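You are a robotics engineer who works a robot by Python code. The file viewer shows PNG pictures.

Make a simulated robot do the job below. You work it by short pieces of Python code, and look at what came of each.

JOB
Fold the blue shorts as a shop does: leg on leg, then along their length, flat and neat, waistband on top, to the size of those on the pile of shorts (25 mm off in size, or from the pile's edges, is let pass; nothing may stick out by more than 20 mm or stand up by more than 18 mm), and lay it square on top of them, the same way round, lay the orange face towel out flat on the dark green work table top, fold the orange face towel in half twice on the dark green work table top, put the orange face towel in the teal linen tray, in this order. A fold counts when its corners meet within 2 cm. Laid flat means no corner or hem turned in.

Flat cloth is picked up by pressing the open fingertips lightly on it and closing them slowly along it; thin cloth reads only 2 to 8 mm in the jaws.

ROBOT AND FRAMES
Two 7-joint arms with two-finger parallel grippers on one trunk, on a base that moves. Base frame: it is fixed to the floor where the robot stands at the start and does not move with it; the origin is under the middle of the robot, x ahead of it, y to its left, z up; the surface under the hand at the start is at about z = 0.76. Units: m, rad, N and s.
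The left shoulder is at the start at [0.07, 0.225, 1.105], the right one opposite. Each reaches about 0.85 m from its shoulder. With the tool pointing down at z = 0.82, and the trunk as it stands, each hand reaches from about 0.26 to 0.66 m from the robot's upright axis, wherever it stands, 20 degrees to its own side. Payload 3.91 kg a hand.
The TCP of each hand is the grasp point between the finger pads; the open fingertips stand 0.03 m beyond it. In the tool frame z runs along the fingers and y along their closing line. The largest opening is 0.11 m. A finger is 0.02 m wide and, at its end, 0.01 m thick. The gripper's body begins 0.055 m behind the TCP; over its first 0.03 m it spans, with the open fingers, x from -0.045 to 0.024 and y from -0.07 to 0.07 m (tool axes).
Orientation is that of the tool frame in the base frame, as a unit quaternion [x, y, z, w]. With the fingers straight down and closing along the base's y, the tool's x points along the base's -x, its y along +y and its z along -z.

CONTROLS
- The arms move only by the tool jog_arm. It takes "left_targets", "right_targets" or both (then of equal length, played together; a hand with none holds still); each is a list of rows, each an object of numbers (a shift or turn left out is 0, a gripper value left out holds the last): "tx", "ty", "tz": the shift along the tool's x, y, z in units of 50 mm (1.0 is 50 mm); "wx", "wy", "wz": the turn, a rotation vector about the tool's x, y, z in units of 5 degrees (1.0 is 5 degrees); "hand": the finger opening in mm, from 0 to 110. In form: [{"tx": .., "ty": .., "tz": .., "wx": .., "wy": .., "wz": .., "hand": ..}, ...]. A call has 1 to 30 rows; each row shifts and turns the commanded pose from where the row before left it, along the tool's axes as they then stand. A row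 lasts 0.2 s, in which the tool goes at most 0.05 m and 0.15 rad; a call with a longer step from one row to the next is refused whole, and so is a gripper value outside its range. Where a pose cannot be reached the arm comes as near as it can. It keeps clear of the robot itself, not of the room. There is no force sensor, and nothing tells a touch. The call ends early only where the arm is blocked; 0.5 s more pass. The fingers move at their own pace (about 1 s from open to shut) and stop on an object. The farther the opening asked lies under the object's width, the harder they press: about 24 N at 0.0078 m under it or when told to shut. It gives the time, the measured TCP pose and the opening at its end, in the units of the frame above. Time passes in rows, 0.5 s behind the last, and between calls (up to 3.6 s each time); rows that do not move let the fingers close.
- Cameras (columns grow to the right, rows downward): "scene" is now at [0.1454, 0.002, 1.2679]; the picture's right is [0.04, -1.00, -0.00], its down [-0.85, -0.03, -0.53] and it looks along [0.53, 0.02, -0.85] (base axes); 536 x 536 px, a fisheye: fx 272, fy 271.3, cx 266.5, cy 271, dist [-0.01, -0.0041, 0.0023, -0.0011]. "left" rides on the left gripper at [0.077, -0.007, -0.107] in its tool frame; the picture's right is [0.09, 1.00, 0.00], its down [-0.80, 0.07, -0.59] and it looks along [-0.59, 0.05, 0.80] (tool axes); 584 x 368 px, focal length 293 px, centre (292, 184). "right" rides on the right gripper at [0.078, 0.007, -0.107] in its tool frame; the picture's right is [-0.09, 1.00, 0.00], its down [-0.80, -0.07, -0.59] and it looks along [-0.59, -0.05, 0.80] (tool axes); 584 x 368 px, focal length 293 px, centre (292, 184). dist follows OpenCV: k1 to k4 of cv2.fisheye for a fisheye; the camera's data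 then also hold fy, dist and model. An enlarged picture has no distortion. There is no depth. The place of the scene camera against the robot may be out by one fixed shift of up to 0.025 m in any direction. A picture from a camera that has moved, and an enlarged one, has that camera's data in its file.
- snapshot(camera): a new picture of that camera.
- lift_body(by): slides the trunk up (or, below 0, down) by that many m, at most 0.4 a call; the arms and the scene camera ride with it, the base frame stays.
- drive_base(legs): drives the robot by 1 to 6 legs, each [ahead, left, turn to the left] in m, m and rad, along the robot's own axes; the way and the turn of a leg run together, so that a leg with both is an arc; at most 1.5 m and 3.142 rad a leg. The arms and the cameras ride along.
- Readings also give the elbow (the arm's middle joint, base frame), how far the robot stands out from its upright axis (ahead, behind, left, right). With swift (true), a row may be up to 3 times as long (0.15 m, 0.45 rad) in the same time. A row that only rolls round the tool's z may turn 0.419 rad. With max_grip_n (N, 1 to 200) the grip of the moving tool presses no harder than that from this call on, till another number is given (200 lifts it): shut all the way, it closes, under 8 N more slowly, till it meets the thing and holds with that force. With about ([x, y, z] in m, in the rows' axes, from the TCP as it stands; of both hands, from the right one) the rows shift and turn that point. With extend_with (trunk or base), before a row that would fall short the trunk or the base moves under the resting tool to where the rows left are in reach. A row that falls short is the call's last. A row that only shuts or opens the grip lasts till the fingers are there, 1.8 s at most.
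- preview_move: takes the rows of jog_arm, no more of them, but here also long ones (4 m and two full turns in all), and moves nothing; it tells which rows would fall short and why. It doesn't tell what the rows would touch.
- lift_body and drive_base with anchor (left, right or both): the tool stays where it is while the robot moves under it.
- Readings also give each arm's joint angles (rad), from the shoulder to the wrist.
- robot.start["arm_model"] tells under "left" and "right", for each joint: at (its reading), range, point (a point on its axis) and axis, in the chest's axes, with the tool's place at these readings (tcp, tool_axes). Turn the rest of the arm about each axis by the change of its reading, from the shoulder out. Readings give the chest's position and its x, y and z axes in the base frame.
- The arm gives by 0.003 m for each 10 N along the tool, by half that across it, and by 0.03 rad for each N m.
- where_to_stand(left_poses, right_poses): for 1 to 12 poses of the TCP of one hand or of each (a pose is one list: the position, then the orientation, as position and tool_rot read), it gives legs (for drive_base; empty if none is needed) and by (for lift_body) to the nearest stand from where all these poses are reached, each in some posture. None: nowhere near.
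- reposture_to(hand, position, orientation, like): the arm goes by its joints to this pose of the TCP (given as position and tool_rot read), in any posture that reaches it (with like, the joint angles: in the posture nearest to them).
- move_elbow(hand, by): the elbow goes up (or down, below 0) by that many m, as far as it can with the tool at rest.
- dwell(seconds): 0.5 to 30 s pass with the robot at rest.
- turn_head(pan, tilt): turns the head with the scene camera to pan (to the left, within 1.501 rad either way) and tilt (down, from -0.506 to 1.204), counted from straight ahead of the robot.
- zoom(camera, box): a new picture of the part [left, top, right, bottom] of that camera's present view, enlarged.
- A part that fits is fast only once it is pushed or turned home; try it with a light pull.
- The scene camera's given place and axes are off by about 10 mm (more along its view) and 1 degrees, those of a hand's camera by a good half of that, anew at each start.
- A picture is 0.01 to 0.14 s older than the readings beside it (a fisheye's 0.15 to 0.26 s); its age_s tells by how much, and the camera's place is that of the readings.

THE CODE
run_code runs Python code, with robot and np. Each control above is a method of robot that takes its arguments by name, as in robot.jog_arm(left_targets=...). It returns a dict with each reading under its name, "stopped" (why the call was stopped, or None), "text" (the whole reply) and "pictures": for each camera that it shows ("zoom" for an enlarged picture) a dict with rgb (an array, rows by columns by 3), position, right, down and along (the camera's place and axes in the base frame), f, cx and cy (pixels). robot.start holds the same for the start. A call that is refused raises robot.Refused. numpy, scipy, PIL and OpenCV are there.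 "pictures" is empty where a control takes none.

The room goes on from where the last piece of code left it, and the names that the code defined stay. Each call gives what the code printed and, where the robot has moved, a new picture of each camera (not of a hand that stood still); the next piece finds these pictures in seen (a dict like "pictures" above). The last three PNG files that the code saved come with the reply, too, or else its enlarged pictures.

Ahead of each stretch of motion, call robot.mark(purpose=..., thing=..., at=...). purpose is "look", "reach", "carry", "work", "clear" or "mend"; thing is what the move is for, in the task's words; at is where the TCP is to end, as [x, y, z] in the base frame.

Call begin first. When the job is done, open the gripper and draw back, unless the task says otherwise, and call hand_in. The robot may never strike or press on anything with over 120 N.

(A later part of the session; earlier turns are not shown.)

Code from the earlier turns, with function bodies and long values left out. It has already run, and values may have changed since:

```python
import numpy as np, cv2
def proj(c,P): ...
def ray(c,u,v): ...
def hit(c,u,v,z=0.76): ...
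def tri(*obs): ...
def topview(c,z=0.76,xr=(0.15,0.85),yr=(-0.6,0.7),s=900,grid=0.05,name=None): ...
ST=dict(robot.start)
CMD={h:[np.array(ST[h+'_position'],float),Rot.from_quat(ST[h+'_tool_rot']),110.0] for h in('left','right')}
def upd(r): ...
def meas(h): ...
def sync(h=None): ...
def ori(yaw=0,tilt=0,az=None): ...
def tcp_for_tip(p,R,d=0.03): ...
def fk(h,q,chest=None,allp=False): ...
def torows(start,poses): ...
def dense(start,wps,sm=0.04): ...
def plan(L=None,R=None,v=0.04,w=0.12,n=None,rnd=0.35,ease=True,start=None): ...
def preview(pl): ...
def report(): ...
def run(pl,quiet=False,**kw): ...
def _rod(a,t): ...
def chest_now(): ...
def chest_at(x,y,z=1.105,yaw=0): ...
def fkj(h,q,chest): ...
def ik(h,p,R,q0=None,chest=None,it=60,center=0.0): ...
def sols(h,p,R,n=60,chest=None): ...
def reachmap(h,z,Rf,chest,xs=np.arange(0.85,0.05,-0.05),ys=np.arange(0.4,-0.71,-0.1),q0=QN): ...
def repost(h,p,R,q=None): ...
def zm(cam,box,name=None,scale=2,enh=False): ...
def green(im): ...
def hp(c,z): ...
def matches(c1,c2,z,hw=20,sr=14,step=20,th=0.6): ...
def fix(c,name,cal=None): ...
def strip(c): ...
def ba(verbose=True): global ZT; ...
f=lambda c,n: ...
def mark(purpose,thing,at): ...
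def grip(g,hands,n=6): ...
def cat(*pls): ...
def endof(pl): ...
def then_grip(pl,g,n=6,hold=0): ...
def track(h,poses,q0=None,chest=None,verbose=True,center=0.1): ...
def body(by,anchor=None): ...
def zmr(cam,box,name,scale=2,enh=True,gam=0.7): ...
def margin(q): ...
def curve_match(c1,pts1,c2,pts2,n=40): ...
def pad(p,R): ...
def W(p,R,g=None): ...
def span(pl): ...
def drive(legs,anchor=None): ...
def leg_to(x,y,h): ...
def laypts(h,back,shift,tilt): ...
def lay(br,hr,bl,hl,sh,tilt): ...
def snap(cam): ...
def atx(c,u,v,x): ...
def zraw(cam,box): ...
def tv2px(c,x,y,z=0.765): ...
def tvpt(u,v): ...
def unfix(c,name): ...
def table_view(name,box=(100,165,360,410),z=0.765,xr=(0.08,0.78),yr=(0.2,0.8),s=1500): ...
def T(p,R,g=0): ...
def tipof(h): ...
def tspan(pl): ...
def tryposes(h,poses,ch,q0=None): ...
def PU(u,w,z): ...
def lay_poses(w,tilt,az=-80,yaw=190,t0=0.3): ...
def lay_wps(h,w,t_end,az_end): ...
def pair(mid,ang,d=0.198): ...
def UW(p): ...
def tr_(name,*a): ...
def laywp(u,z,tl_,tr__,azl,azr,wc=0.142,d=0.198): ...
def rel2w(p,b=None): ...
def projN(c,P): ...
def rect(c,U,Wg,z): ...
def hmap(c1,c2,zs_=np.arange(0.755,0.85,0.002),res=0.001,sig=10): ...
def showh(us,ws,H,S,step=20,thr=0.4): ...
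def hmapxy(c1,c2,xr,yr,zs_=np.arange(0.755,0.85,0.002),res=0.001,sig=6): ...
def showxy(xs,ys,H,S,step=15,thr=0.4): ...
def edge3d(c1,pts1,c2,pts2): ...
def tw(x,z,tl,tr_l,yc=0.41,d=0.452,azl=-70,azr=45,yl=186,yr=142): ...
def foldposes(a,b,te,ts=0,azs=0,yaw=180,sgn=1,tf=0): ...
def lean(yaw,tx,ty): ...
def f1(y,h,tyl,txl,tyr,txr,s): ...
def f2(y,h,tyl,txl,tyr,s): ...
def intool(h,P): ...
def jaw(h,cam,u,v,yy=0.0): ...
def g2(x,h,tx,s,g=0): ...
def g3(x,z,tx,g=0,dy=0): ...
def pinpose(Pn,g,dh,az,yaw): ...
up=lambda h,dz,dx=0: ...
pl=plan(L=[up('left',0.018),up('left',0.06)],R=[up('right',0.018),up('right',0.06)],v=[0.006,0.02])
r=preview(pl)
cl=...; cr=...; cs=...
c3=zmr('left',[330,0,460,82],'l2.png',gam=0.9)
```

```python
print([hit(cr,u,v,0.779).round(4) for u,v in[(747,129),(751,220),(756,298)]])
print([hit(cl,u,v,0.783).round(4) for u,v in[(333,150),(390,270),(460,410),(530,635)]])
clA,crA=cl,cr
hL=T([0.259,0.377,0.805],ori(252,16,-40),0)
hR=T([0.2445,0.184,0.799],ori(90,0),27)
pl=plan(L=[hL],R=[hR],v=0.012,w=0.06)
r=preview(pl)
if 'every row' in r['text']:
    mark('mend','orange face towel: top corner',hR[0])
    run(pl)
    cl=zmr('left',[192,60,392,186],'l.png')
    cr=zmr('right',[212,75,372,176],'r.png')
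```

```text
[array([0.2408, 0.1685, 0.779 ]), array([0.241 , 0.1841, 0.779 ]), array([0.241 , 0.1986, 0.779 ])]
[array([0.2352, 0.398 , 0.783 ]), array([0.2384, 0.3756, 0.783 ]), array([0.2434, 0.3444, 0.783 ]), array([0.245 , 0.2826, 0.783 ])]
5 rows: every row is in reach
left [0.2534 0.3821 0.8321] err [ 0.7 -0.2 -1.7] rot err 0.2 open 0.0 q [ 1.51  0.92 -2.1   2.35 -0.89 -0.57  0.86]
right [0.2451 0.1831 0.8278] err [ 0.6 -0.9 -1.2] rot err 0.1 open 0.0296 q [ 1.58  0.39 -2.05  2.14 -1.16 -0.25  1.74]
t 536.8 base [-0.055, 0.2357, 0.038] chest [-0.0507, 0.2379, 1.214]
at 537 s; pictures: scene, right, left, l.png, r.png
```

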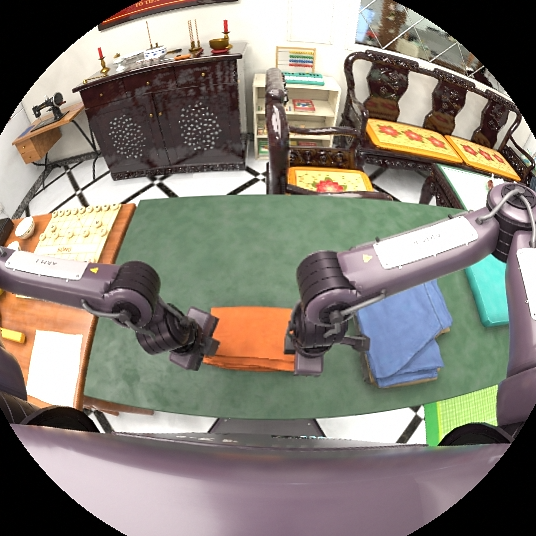

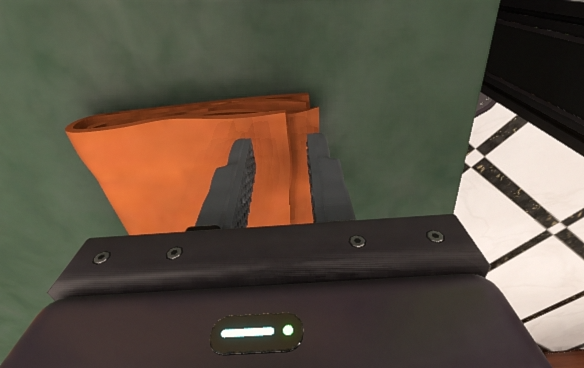

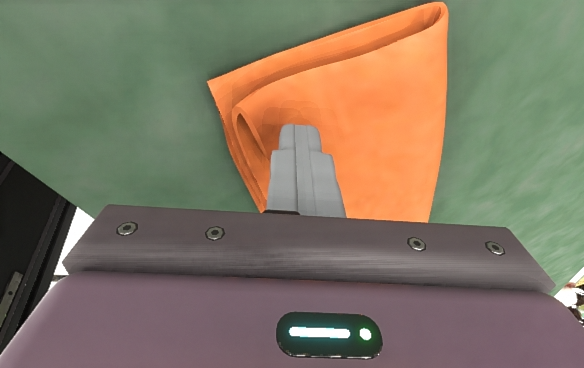

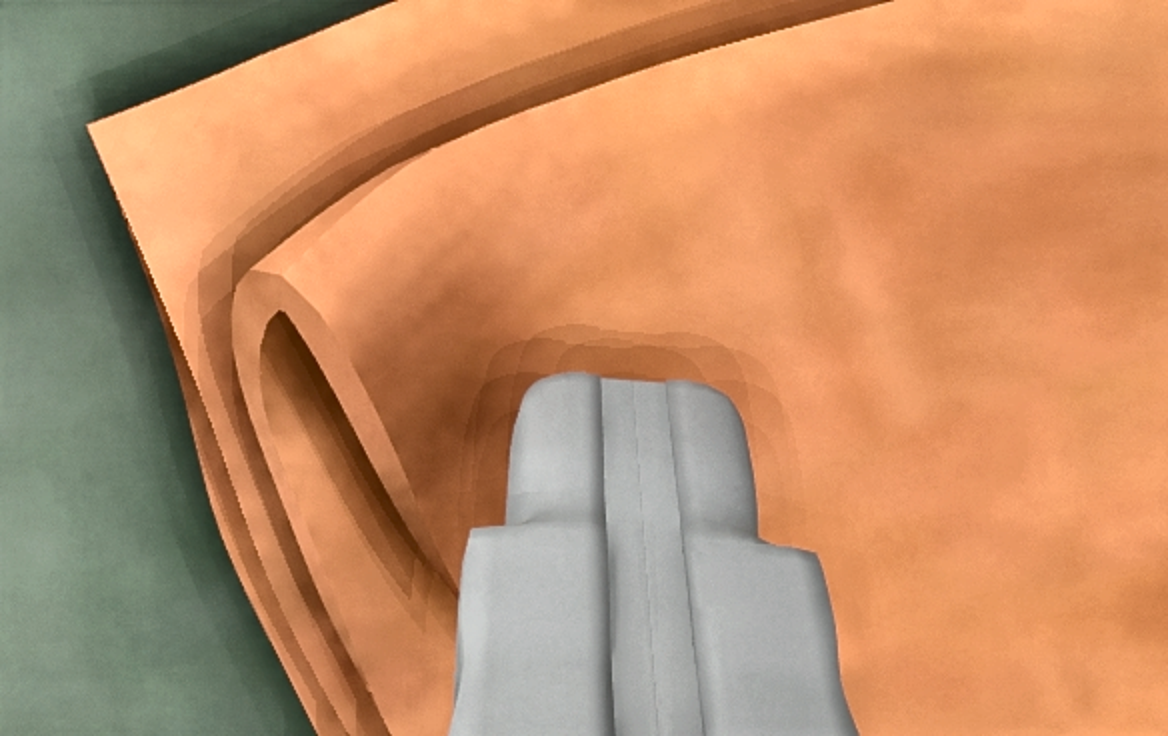

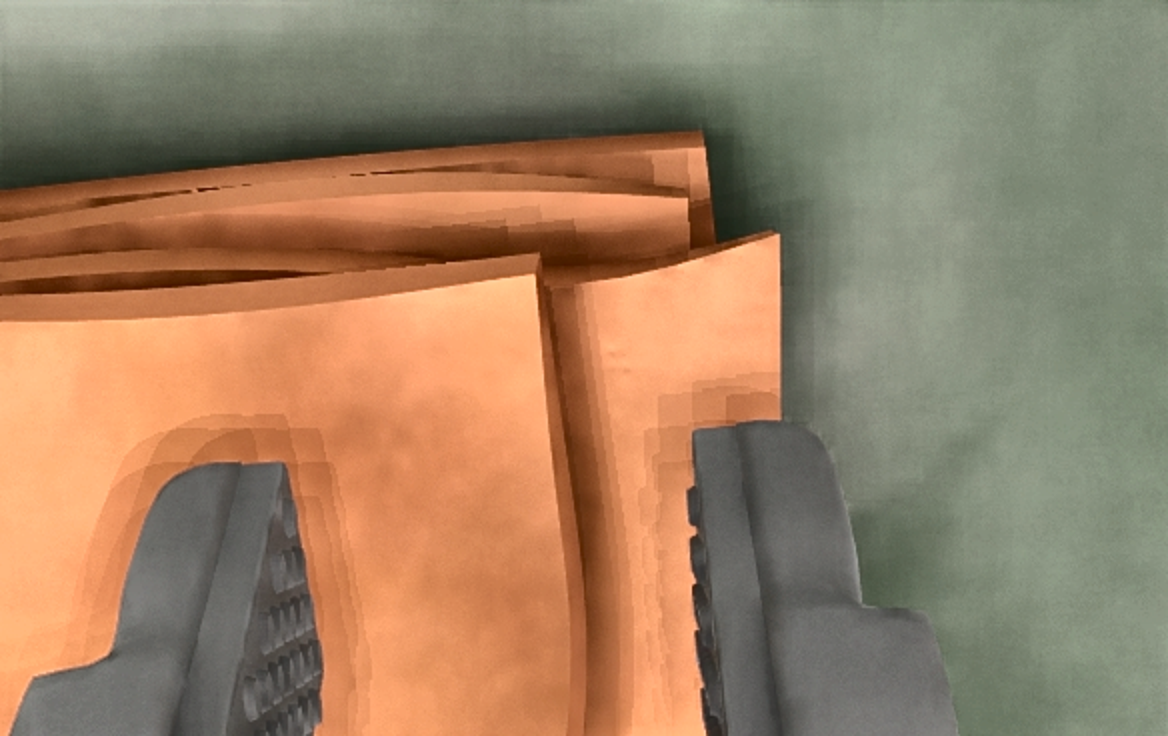

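```python
def P_(n,*a):
    p,e=tri(*a);print(n,p,e);return p
P_('b1',(crA,849,72),(cr,703,131));P_('b2',(crA,835,104),(cr,688,197));P_('it',(crA,877,125),(cr,779,234));P_('ot top',(crA,744,137),(cr,536,274));P_('ot under',(crA,749,126),(cr,541,254))
P_('low',(clA,218,73),(cl,88,125));P_('top in',(clA,336,171),(cl,281,311));P_('top out',(clA,337,145),(cl,280,273))
print(cr['position'],crA['position'],cl['position'],clA['position'])
print('finger tips R',[hit(cr,u,v,0.7978).round(4) for u,v in[(283,463),(693,430)]],tipof('right'))
print('finger tips L',[hit(cl,u,v,0.803).round(4) for u,v in[(635,378)]],tipof('left'))
```

```text
b1 [0.2254 0.1645 0.7648] [0.0003 0.0003]
b2 [0.2272 0.1675 0.772 ] [0.0004 0.0004]
it [0.2201 0.1694 0.7769] [0.0003 0.0003]
ot top [0.24   0.167  0.7876] [0.0002 0.0002]
ot under [0.2395 0.1661 0.7856] [0.0003 0.0003]
low [0.2226 0.4058 0.7584] [0.0008 0.0008]
top in [0.2352 0.3958 0.7869] [0.0008 0.0008]
top out [0.2364 0.4001 0.788 ] [0.0008 0.0008]
[0.23416971 0.10361321 0.9459613 ] [0.21014464 0.104618   0.96963666] [0.24360752 0.47669819 0.92947704] [0.22717184 0.47007017 0.96131788]
finger tips R [array([0.2604, 0.1766, 0.7978]), array([0.2289, 0.1765, 0.7978])] [0.2451 0.1831 0.7978]
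finger tips L [array([0.264, 0.387, 0.803])] [0.25983092 0.37678628 0.80328321]
at 537 s; pictures: none, as the robot has not moved
```

```python
RL=ori(252,16,-40)
gR=CMD['right'][2]
pl=plan(L=[T([0.252,0.384,0.790],RL,0),T([0.2445,0.391,0.779],RL,0),T([0.240,0.396,0.7735],RL,0)],
        R=[T([0.2435,0.184,0.778],ori(90,0),gR),T([0.243,0.184,0.7705],ori(90,0),gR),T([0.243,0.184,0.7703],ori(90,0),gR)],v=[0.01,0.005,0.004])
r=preview(pl)
if 'every row' in r['text']:
    mark('mend','orange face towel: top corner',pl['right'][-1][0])
    run(pl)
    print(tipof('left'),tipof('right'))
    cl=zmr('left',[212,70,392,183],'l.png')
    cr=zmr('right',[212,85,372,186],'r.png')
```

```text
9 rows: every row is in reach
left [0.2344 0.3994 0.802 ] err [ 0.7 -1.9 -0.3] rot err 0.4 open 0.0 q [ 1.43  1.02 -2.18  2.33 -0.73 -0.64  0.65]
right [0.2448 0.1834 0.8025] err [ 1.8 -0.6  2.2] rot err 0.3 open 0.0271 q [ 1.52  0.37 -2.08  2.09 -1.12 -0.31  1.7 ]
t 538.9 base [-0.055, 0.2356, 0.038] chest [-0.052, 0.2382, 1.2149]
[0.2408972  0.39399313 0.77321542] [0.24496961 0.18339988 0.77250048]
at 539 s; pictures: scene, right, left, l.png, r.png
```

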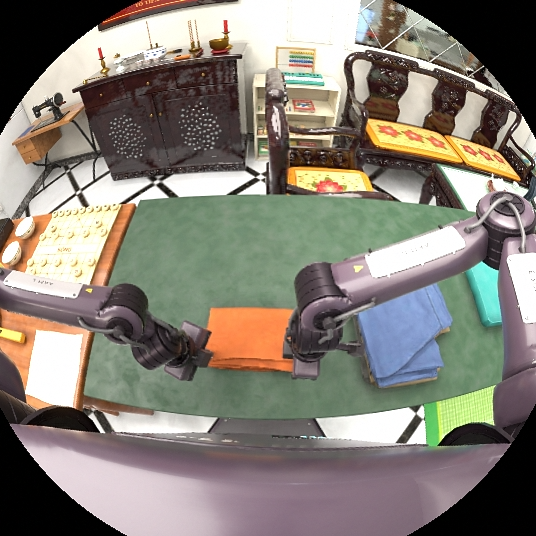

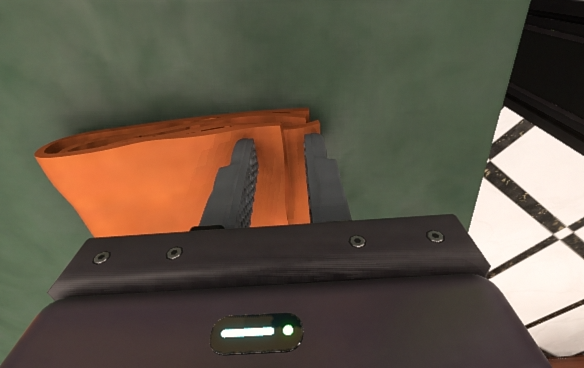

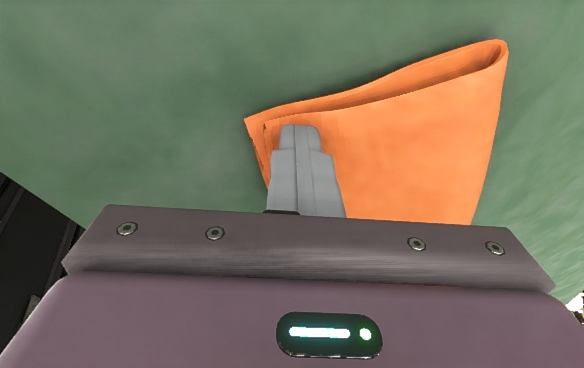

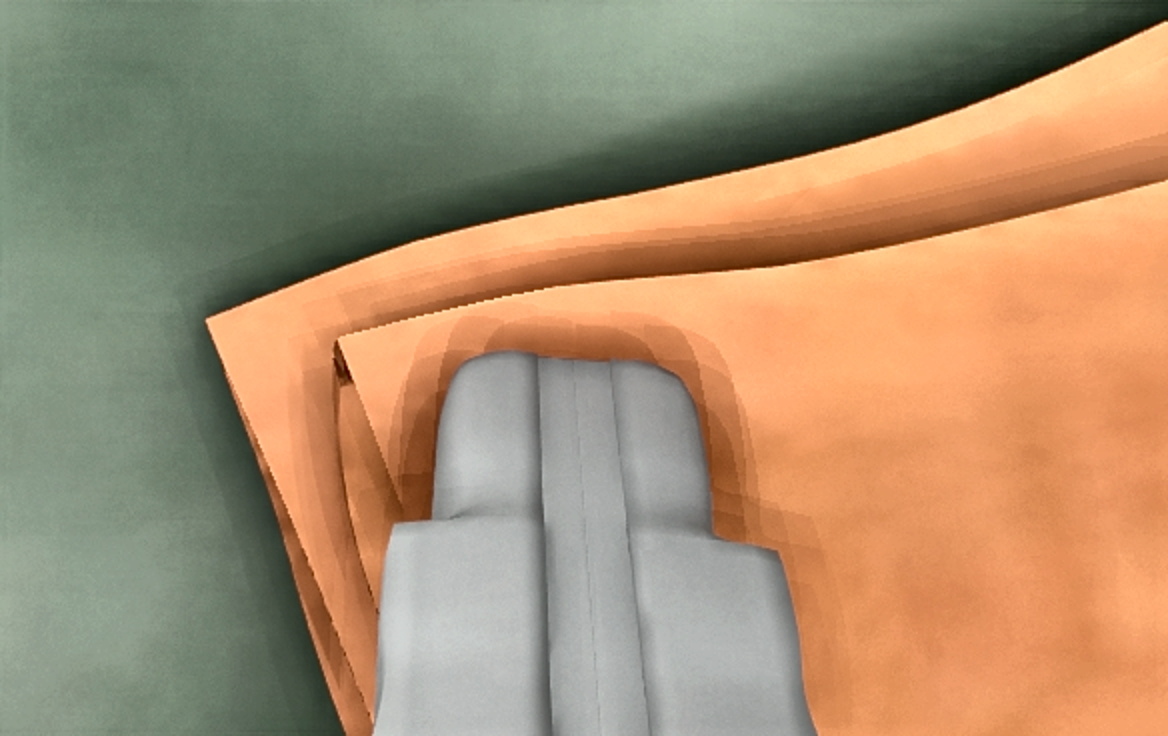

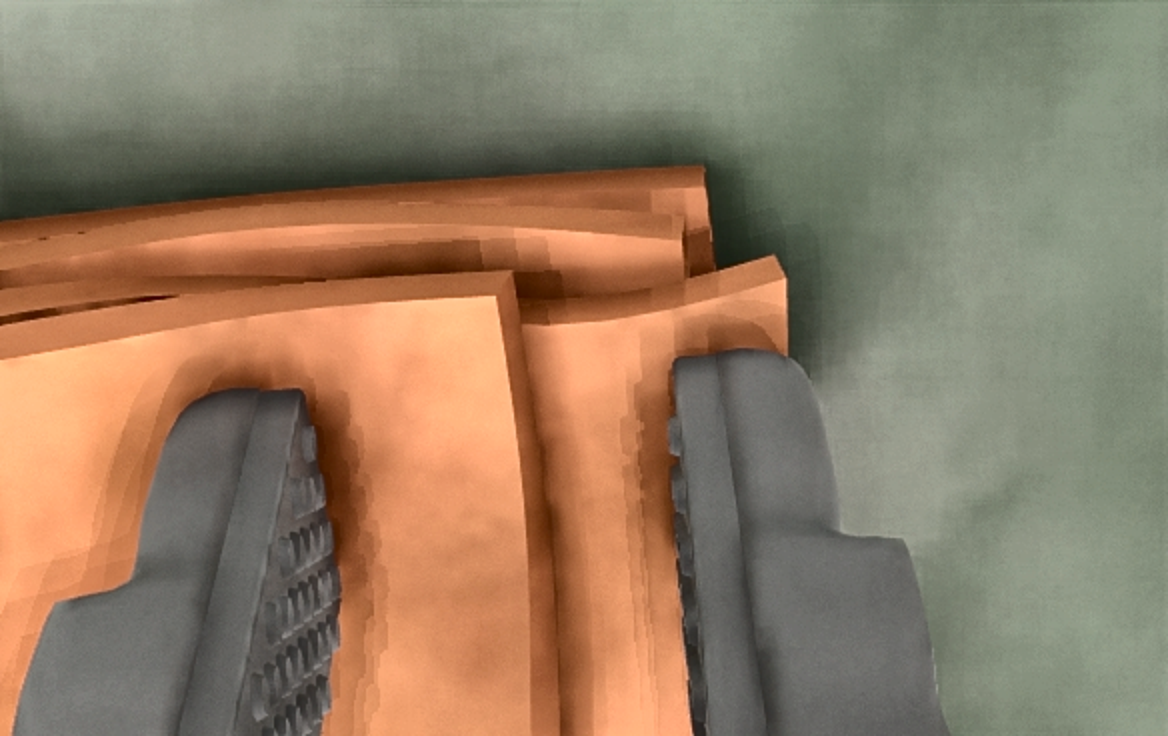

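```python
xf=0.243+0.0135  # commanded inner face of the far finger
def farpose(g,xf,z,tx=0): 
    R=lean(90,tx,0) if abs(tx)>1e-6 else ori(90,0)
    d=np.array([np.cos(np.radians(tx)),0,np.sin(np.radians(tx))])
    return T(np.array([xf,0.184,z])-d*g/2000,R,g)
gs=np.linspace(27,12,6)
rows=[]
for i in range(1,7):
    g=gs[min(i,5)];gp=gs[i-1]
    p,R,_=farpose(gp,xf,0.7703-0.0012*min(i,3)/3,-2*min(i,3)/3);rows.append((p,R,g))
pl={'right':rows}
r=preview(pl)
if 'every row' in r['text']:
    mark('mend','orange face towel: pinch the top corner',pl['right'][-1][0])
    run(pl)
    print(tipof('left'),tipof('right'))
    cr=zmr('right',[232,95,352,171],'r.png')
```

```text
6 rows: every row is in reach
left [0.234  0.3996 0.8022] err [ 0.3 -1.7 -0.1] rot err 0.4 open 0.0 q [ 1.43  1.02 -2.17  2.34 -0.73 -0.64  0.66]
right [0.2495 0.1839 0.8028] err [-2.1 -0.1  3.5] rot err 0.4 open 0.0135 q [ 1.54  0.38 -2.09  2.06 -1.09 -0.24  1.66]
t 540.5 base [-0.0551, 0.2357, 0.038] chest [-0.0529, 0.237, 1.214]
[0.2404972  0.39419313 0.77341542] [0.24843952 0.1841121  0.7728195 ]
at 540 s; pictures: scene, right, r.png
```

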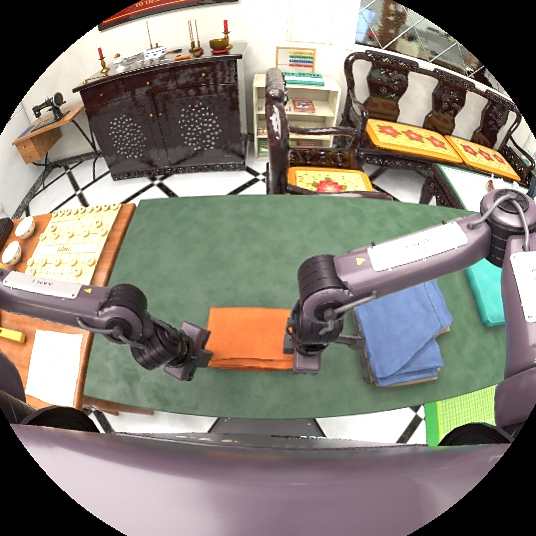

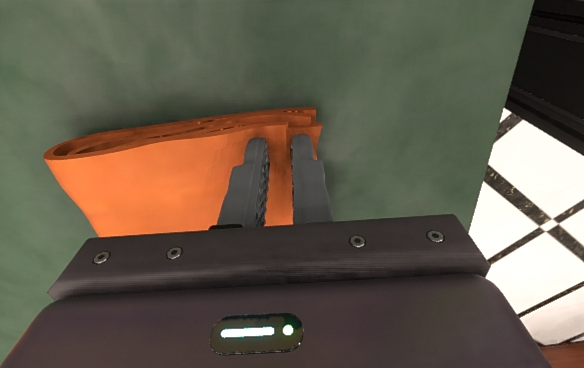

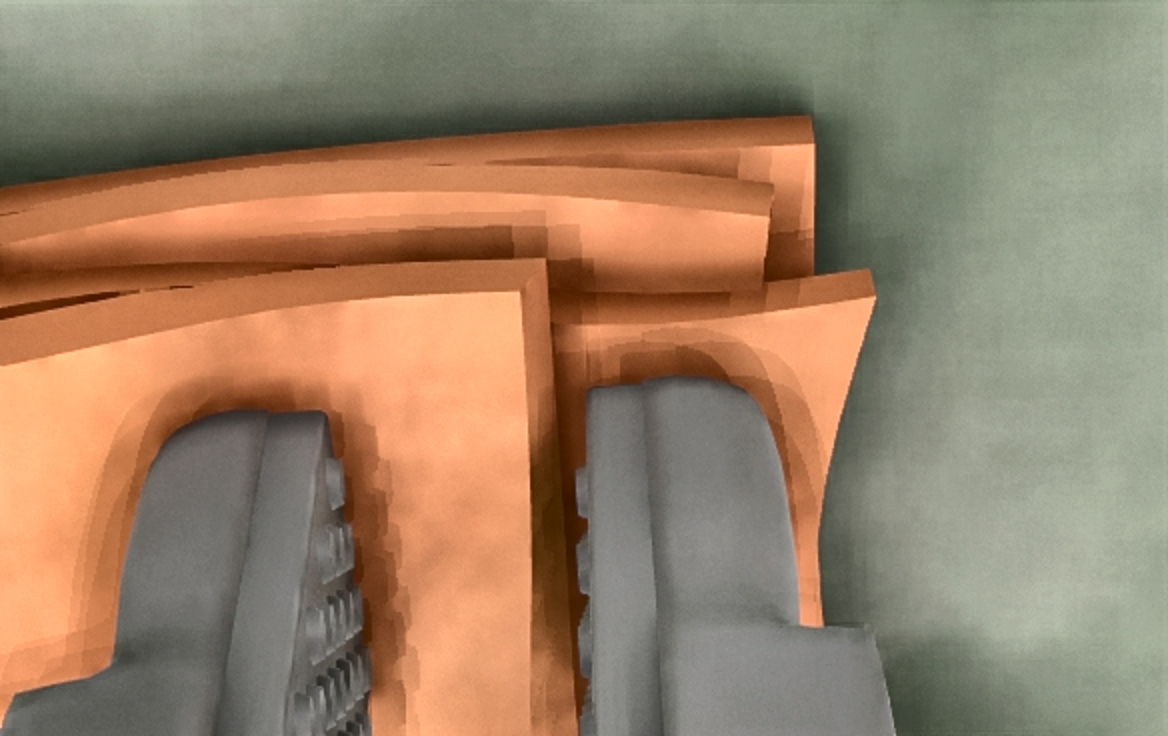

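```python
gs=[12,9,6,3,0,0,0]
rows=[]
for i in range(1,len(gs)):
    p,R,_=farpose(max(gs[i-1],3),xf+0.001,0.7691,-2);rows.append((p,R,gs[i]))
pl={'right':rows}
mark('mend','orange face towel: pinch the top corner',pl['right'][-1][0])
run(pl)
print(tipof('left'),tipof('right'))
cr=zmr('right',[232,95,352,171],'r.png')
```

```text
left [0.234  0.3997 0.8022] err [ 0.3 -1.6 -0.1] rot err 0.4 open 0.0 q [ 1.43  1.02 -2.17  2.33 -0.73 -0.64  0.66]
right [0.2563 0.184  0.8022] err [-0.7  0.   3.1] rot err 0.4 open 0.0069 q [ 1.54  0.39 -2.09  2.04 -1.09 -0.23  1.65]
t 541.7 base [-0.055, 0.2357, 0.038] chest [-0.0532, 0.2369, 1.214]
[0.2404972  0.39429313 0.77341542] [0.25540929 0.18412853 0.7722135 ]
at 542 s; pictures: scene, right, r.png
```

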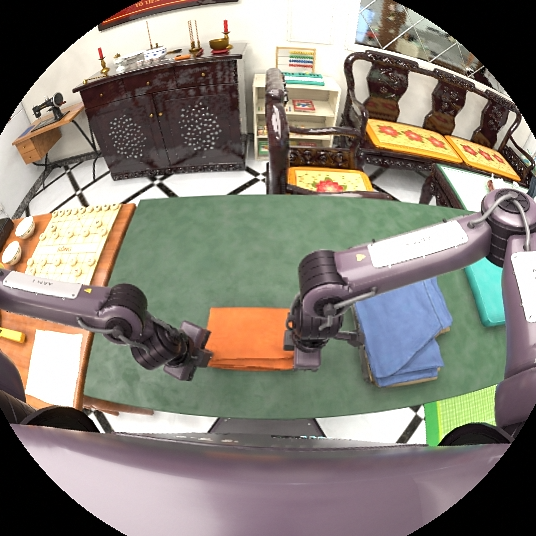

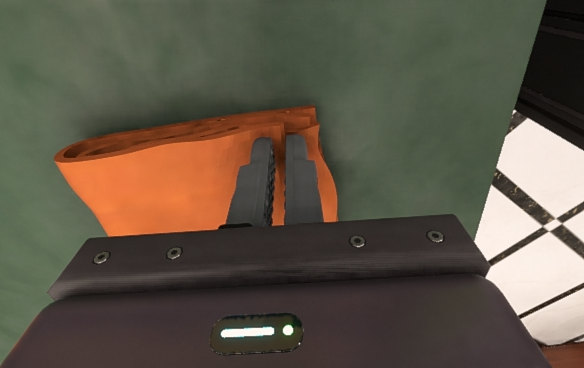

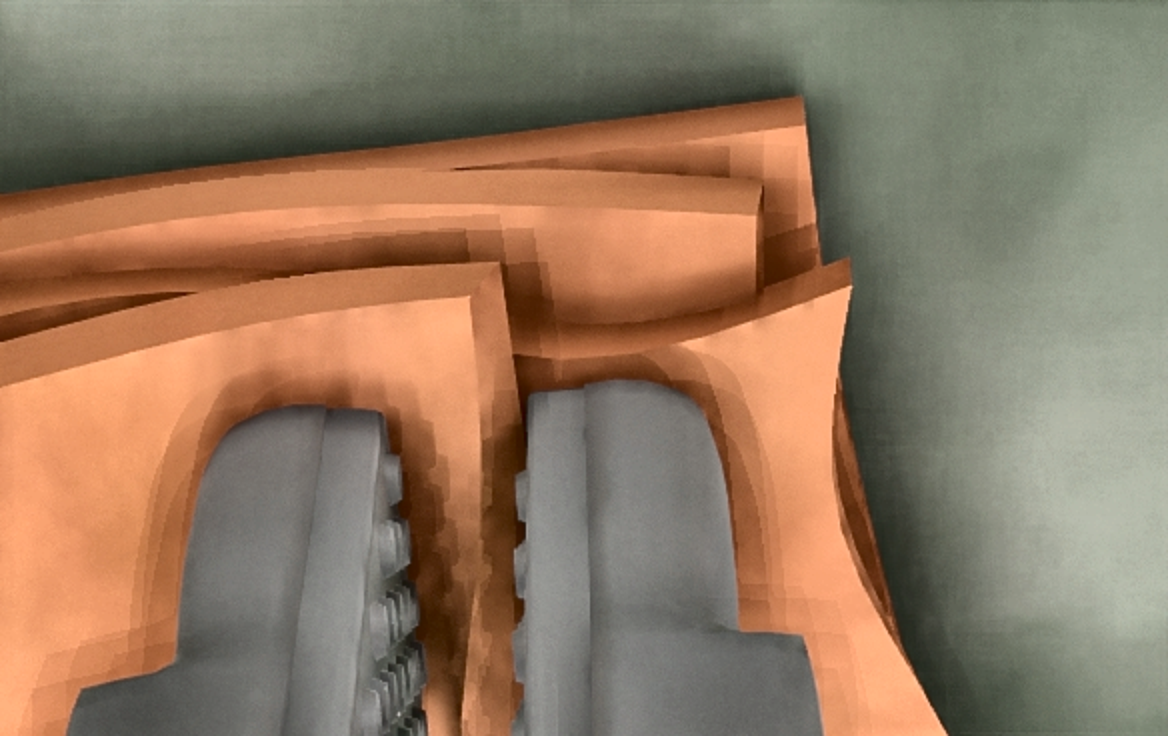

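```python
pl=plan(R=[T([0.2555,0.184,0.779],lean(90,1,0),0),T([0.2425,0.1835,0.780],lean(90,10,0),0)],v=[0.004,0.004],w=0.05)
r=preview(pl)
if 'every row' in r['text']:
    mark('mend','orange face towel: draw the top corner onto the others',pl['right'][-1][0])
    run(pl)
    print(tipof('left'),tipof('right'))
    cr=zmr('right',[232,95,352,171],'r.png')
    cr2=zmr('right',[50,70,350,230],'r2.png')
```

```text
8 rows: every row is in reach
left [0.2333 0.4007 0.8031] err [-0.4 -0.6  0.8] rot err 0.4 open 0.0 q [ 1.43  1.02 -2.17  2.34 -0.73 -0.64  0.66]
right [0.2374 0.1831 0.8109] err [ 0.1 -0.4  1.4] rot err 0.1 open 0.0029 q [ 1.54  0.31 -2.12  2.19 -1.17 -0.51  1.87]
t 543.7 base [-0.055, 0.2357, 0.038] chest [-0.0519, 0.2382, 1.2128]
[0.23979648 0.39528474 0.77431683] [0.24259817 0.18313857 0.78135381]
at 544 s; pictures: scene, right, r.png, r2.png
```

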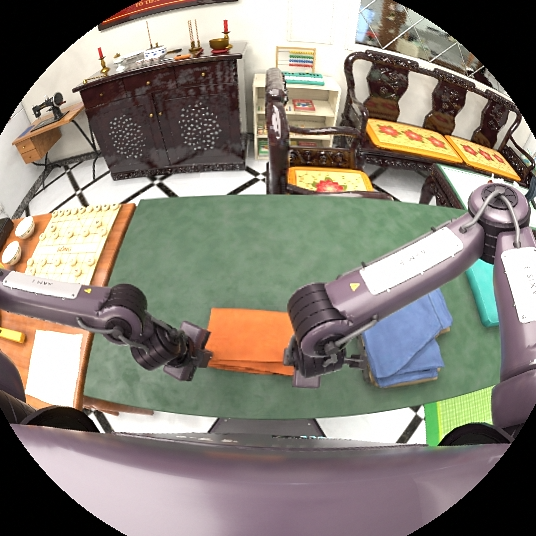

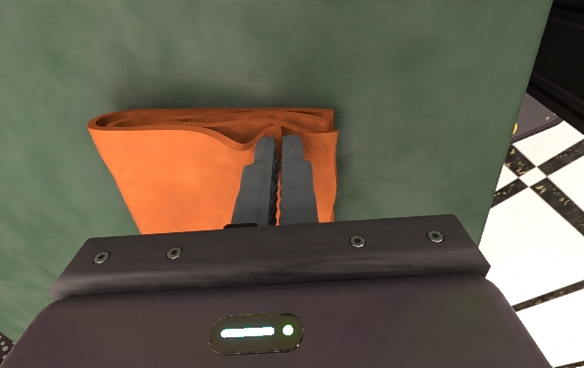

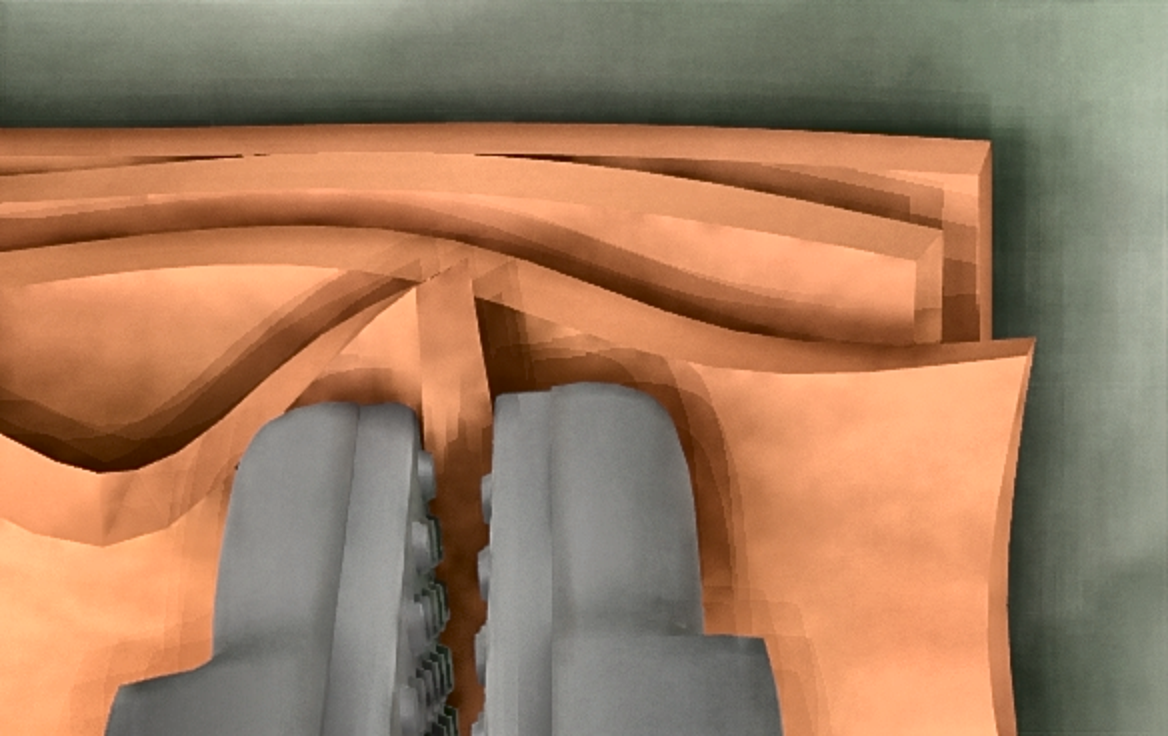

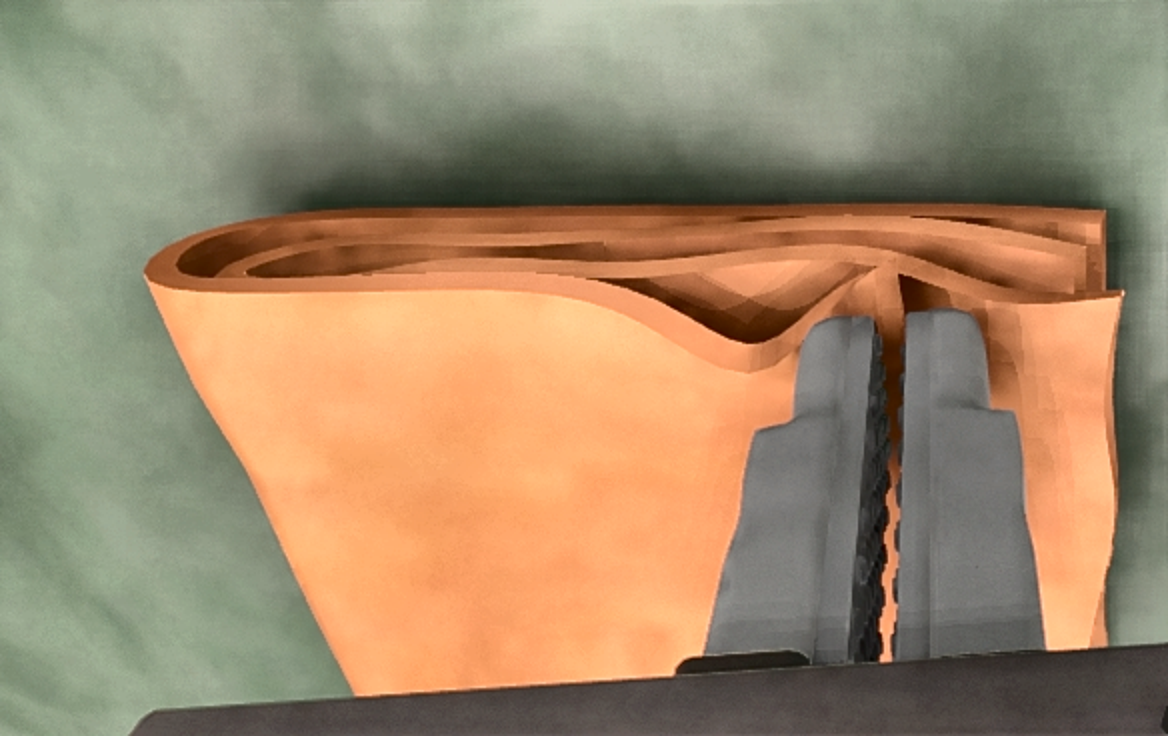

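```python
for nm,(u,v,z) in dict(b1=(990,141,0.761),b2=(942,231,0.767),it=(1035,340,0.773),ot=(465,262,0.78),hump=(105,545,0.795)).items():
    print(nm,[hit(cr,u,v,z+d).round(4) for d in(-0.004,0,0.004)])
print('apex',hit(cr2,145,275,0.775))
cl=zmr('left',[212,70,392,183],'l.png')
cs=zmr('scene',[195,290,315,390],'s.png')
c3=zmr('right',[240,100,340,230],'r3.png',gam=0.5)
```

```text
b1 [array([0.2124, 0.1678, 0.757 ]), array([0.2122, 0.1662, 0.761 ]), array([0.2121, 0.1646, 0.765 ])]
b2 [array([0.215, 0.171, 0.763]), array([0.2147, 0.1692, 0.767 ]), array([0.2145, 0.1675, 0.771 ])]
it [array([0.2092, 0.1752, 0.769 ]), array([0.2091, 0.1733, 0.773 ]), array([0.209 , 0.1714, 0.777 ])]
ot [array([0.2413, 0.1669, 0.776 ]), array([0.2403, 0.1651, 0.78  ]), array([0.2393, 0.1633, 0.784 ])]
hump [array([0.2601, 0.177 , 0.791 ]), array([0.2584, 0.1747, 0.795 ]), array([0.2568, 0.1724, 0.799 ])]
apex [0.36676712 0.16889532 0.775     ]
at 544 s; pictures: l.png, s.png, r3.png
```

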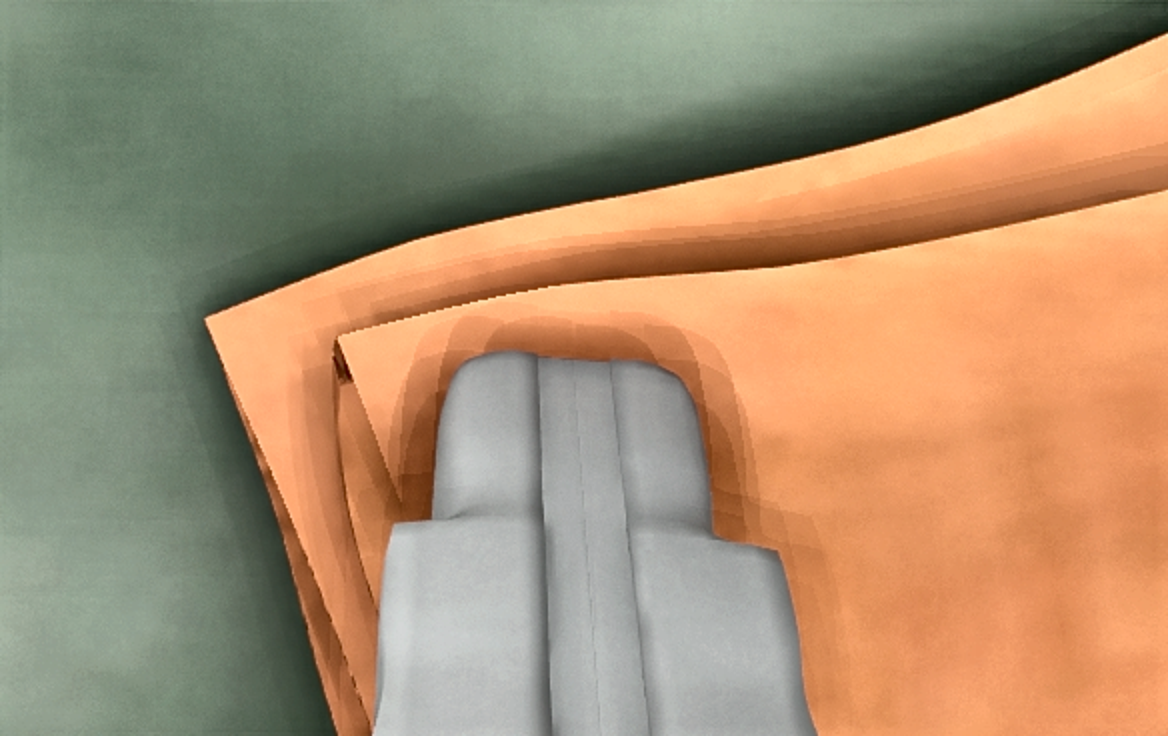

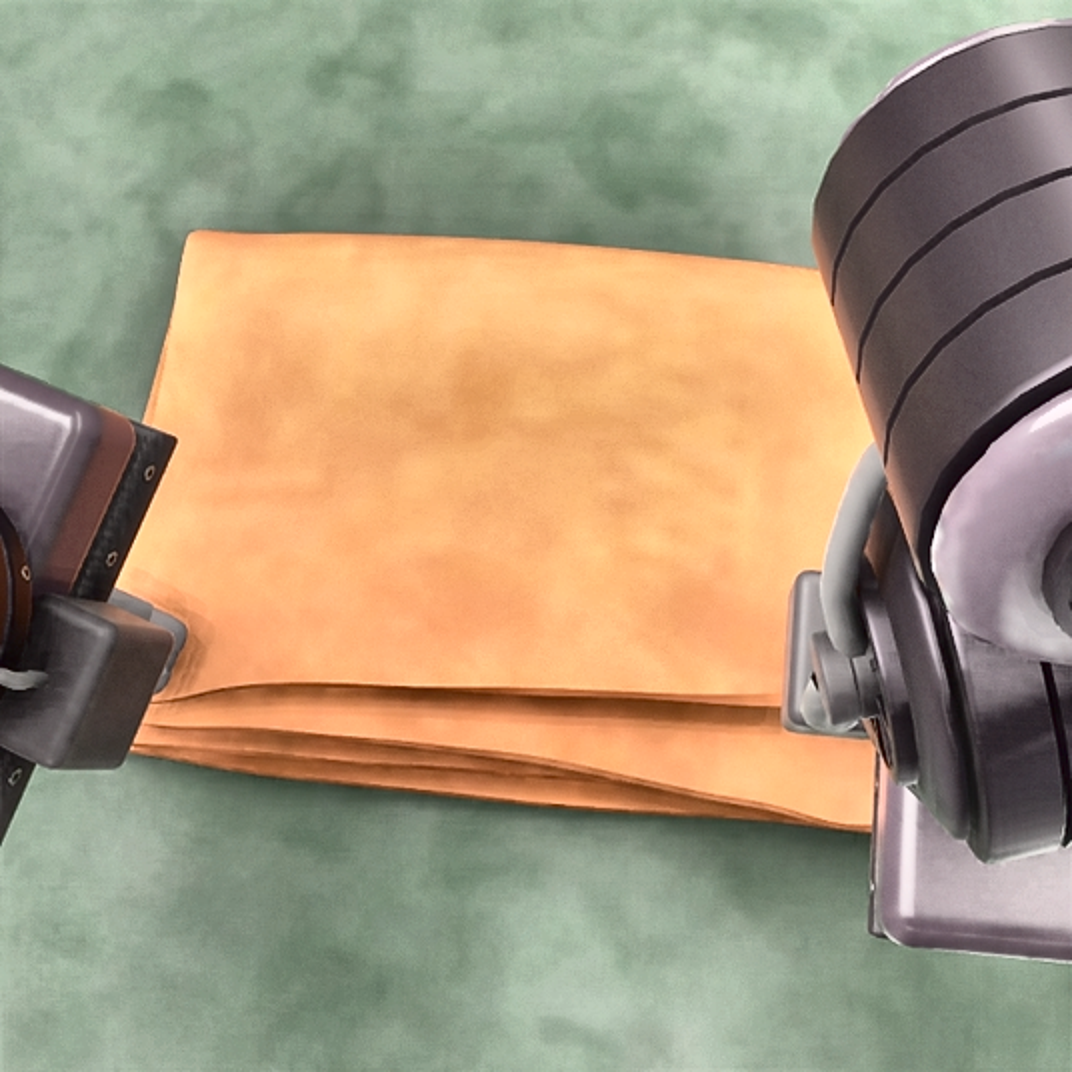

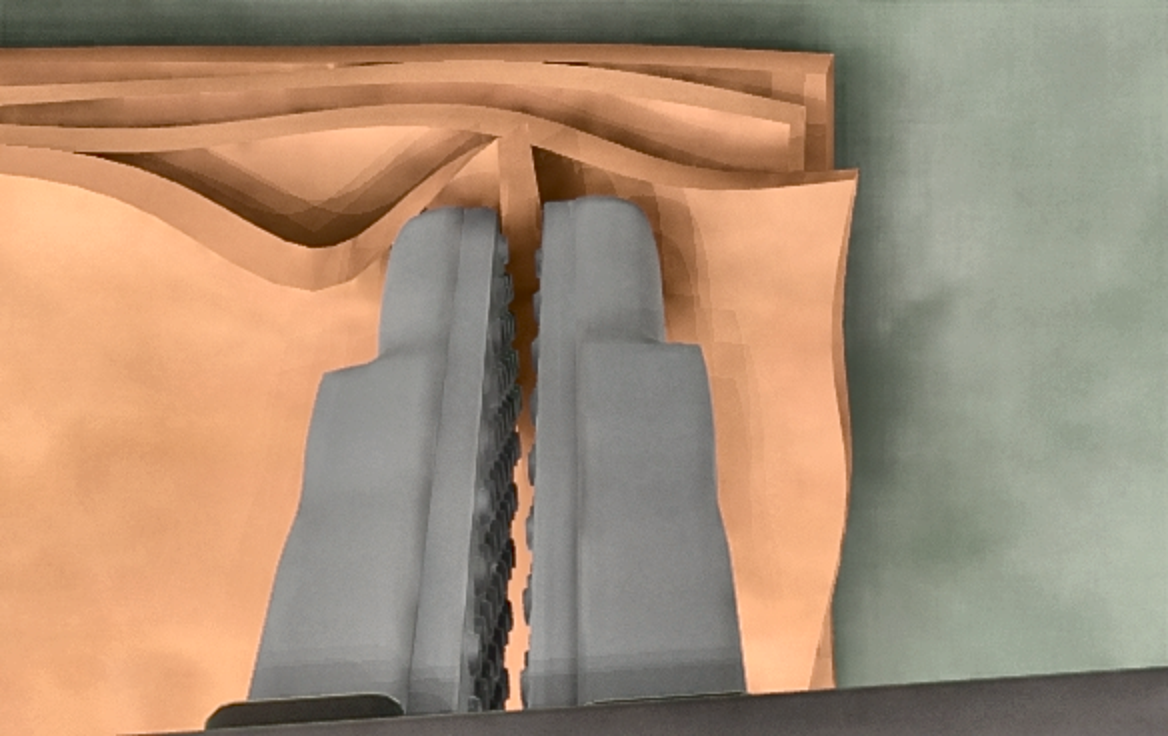

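```python
for tx in(25,32,40):
    pl=plan(R=[T([0.238,0.1835,0.796],lean(90,tx,0),0),T([0.222,0.1835,0.794],lean(90,tx,0),0)],v=[0.005,0.004],w=0.08)
    r=preview(pl)
print(ST['right_elbow'] if 'right_elbow' in ST else list(ST.keys()))
```

```text
9 rows: right hand would fall short: row 7, 8 (row 7: the arm would meet the robot's body; short by 0.004 m and 0.0 rad; another posture of the arm reaches the last pose; with extend_with the robot looks for a place from which the rows are in reach)
10 rows: right hand would fall short: row 5, 6, 7, 8, 9 (row 5: the arm would meet the robot's body; short by 0.002 m and 0.07 rad; another posture of the arm reaches the last pose; with extend_with the robot looks for a place from which the rows are in reach)
12 rows: right hand would fall short: row 6, 7, 8, 9, 10, 11 (row 6: the arm would meet the robot's body; short by 0.003 m and 0.07 rad; another posture of the arm reaches the last pose; with extend_with the robot looks for a place from which the rows are in reach)
[0.3178, -0.0478, 1.1966]
at 544 s; pictures: scene
```

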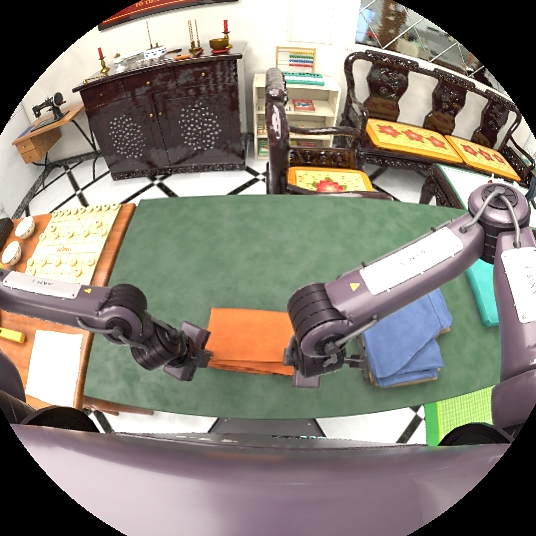

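```python
keep={h:list(CMD[h]) for h in CMD}
mark('mend','orange face towel: make room to draw the top corner',CMD['right'][0])
x0,y0,h0=ST['robot x, y, heading']
r=drive([leg_to(x0-0.08,y0-0.003,h0)],anchor='both')
report();print(tipof('left'),tipof('right'))
for tx in(32,40):
    pl=plan(R=[T([0.238,0.1835,0.796],lean(90,tx,0),0),T([0.222,0.1835,0.794],lean(90,tx,0),0)],v=[0.005,0.004],w=0.08)
    r=preview(pl)
```

```text
left [0.234  0.4003 0.8016] err [0. 0. 0.] rot err 0.0 open 0.0 q [ 1.47  0.94 -2.07  2.13 -0.8  -0.44  0.65]
right [0.239  0.1829 0.8105] err [0. 0. 0.] rot err 0.0 open 0.0029 q [ 1.58  0.37 -2.1   2.   -1.09 -0.37  1.62]
t 546.0 base [-0.1363, 0.2314, 0.037] chest [-0.1297, 0.2345, 1.2145]
[0.24040748 0.39489653 0.77279468] [0.24415651 0.18289634 0.78094648]
10 rows: every row is in reach
12 rows: every row is in reach
at 546 s; pictures: scene
```

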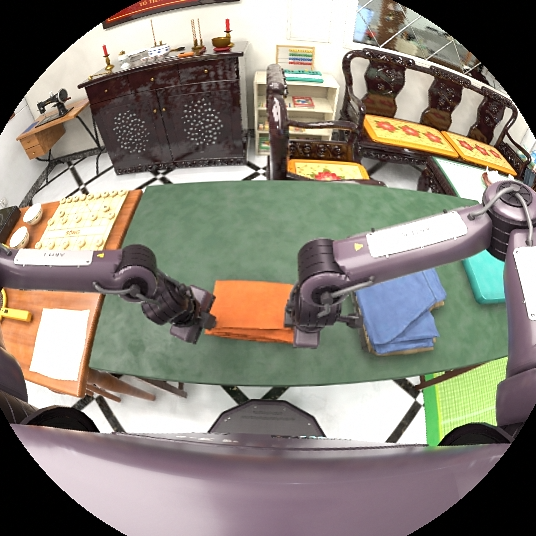

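```python
pl=plan(R=[T([0.243,0.1835,0.797],lean(90,34,0),0),T([0.226,0.1835,0.795],lean(90,45,0),0)],v=[0.005,0.004],w=0.09)
r=preview(pl)
if 'every row' in r['text']:
    mark('mend','orange face towel: draw the top corner onto the others',pl['right'][-1][0])
    run(pl)
    print(tipof('left'),tipof('right'))
    cr=zmr('right',[212,85,372,186],'r.png')
    cr2=zmr('right',[90,50,370,226],'r2.png')
```

```text
12 rows: every row is in reach
left [0.2336 0.4004 0.8021] err [-0.4  0.1  0.5] rot err 0.2 open 0.0 q [ 1.47  0.93 -2.07  2.13 -0.8  -0.45  0.66]
right [0.2078 0.1836 0.8166] err [3.  0.1 0.4] rot err 1.9 open 0.0027 q [ 1.61 -0.29 -2.45  2.11 -1.47 -0.86  2.7 ]
t 548.8 base [-0.1362, 0.2314, 0.037] chest [-0.1303, 0.2353, 1.2153]
[0.24003092 0.39508628 0.77328321] [0.22831775 0.18355319 0.79471348]
at 549 s; pictures: scene, right, r.png, r2.png
```

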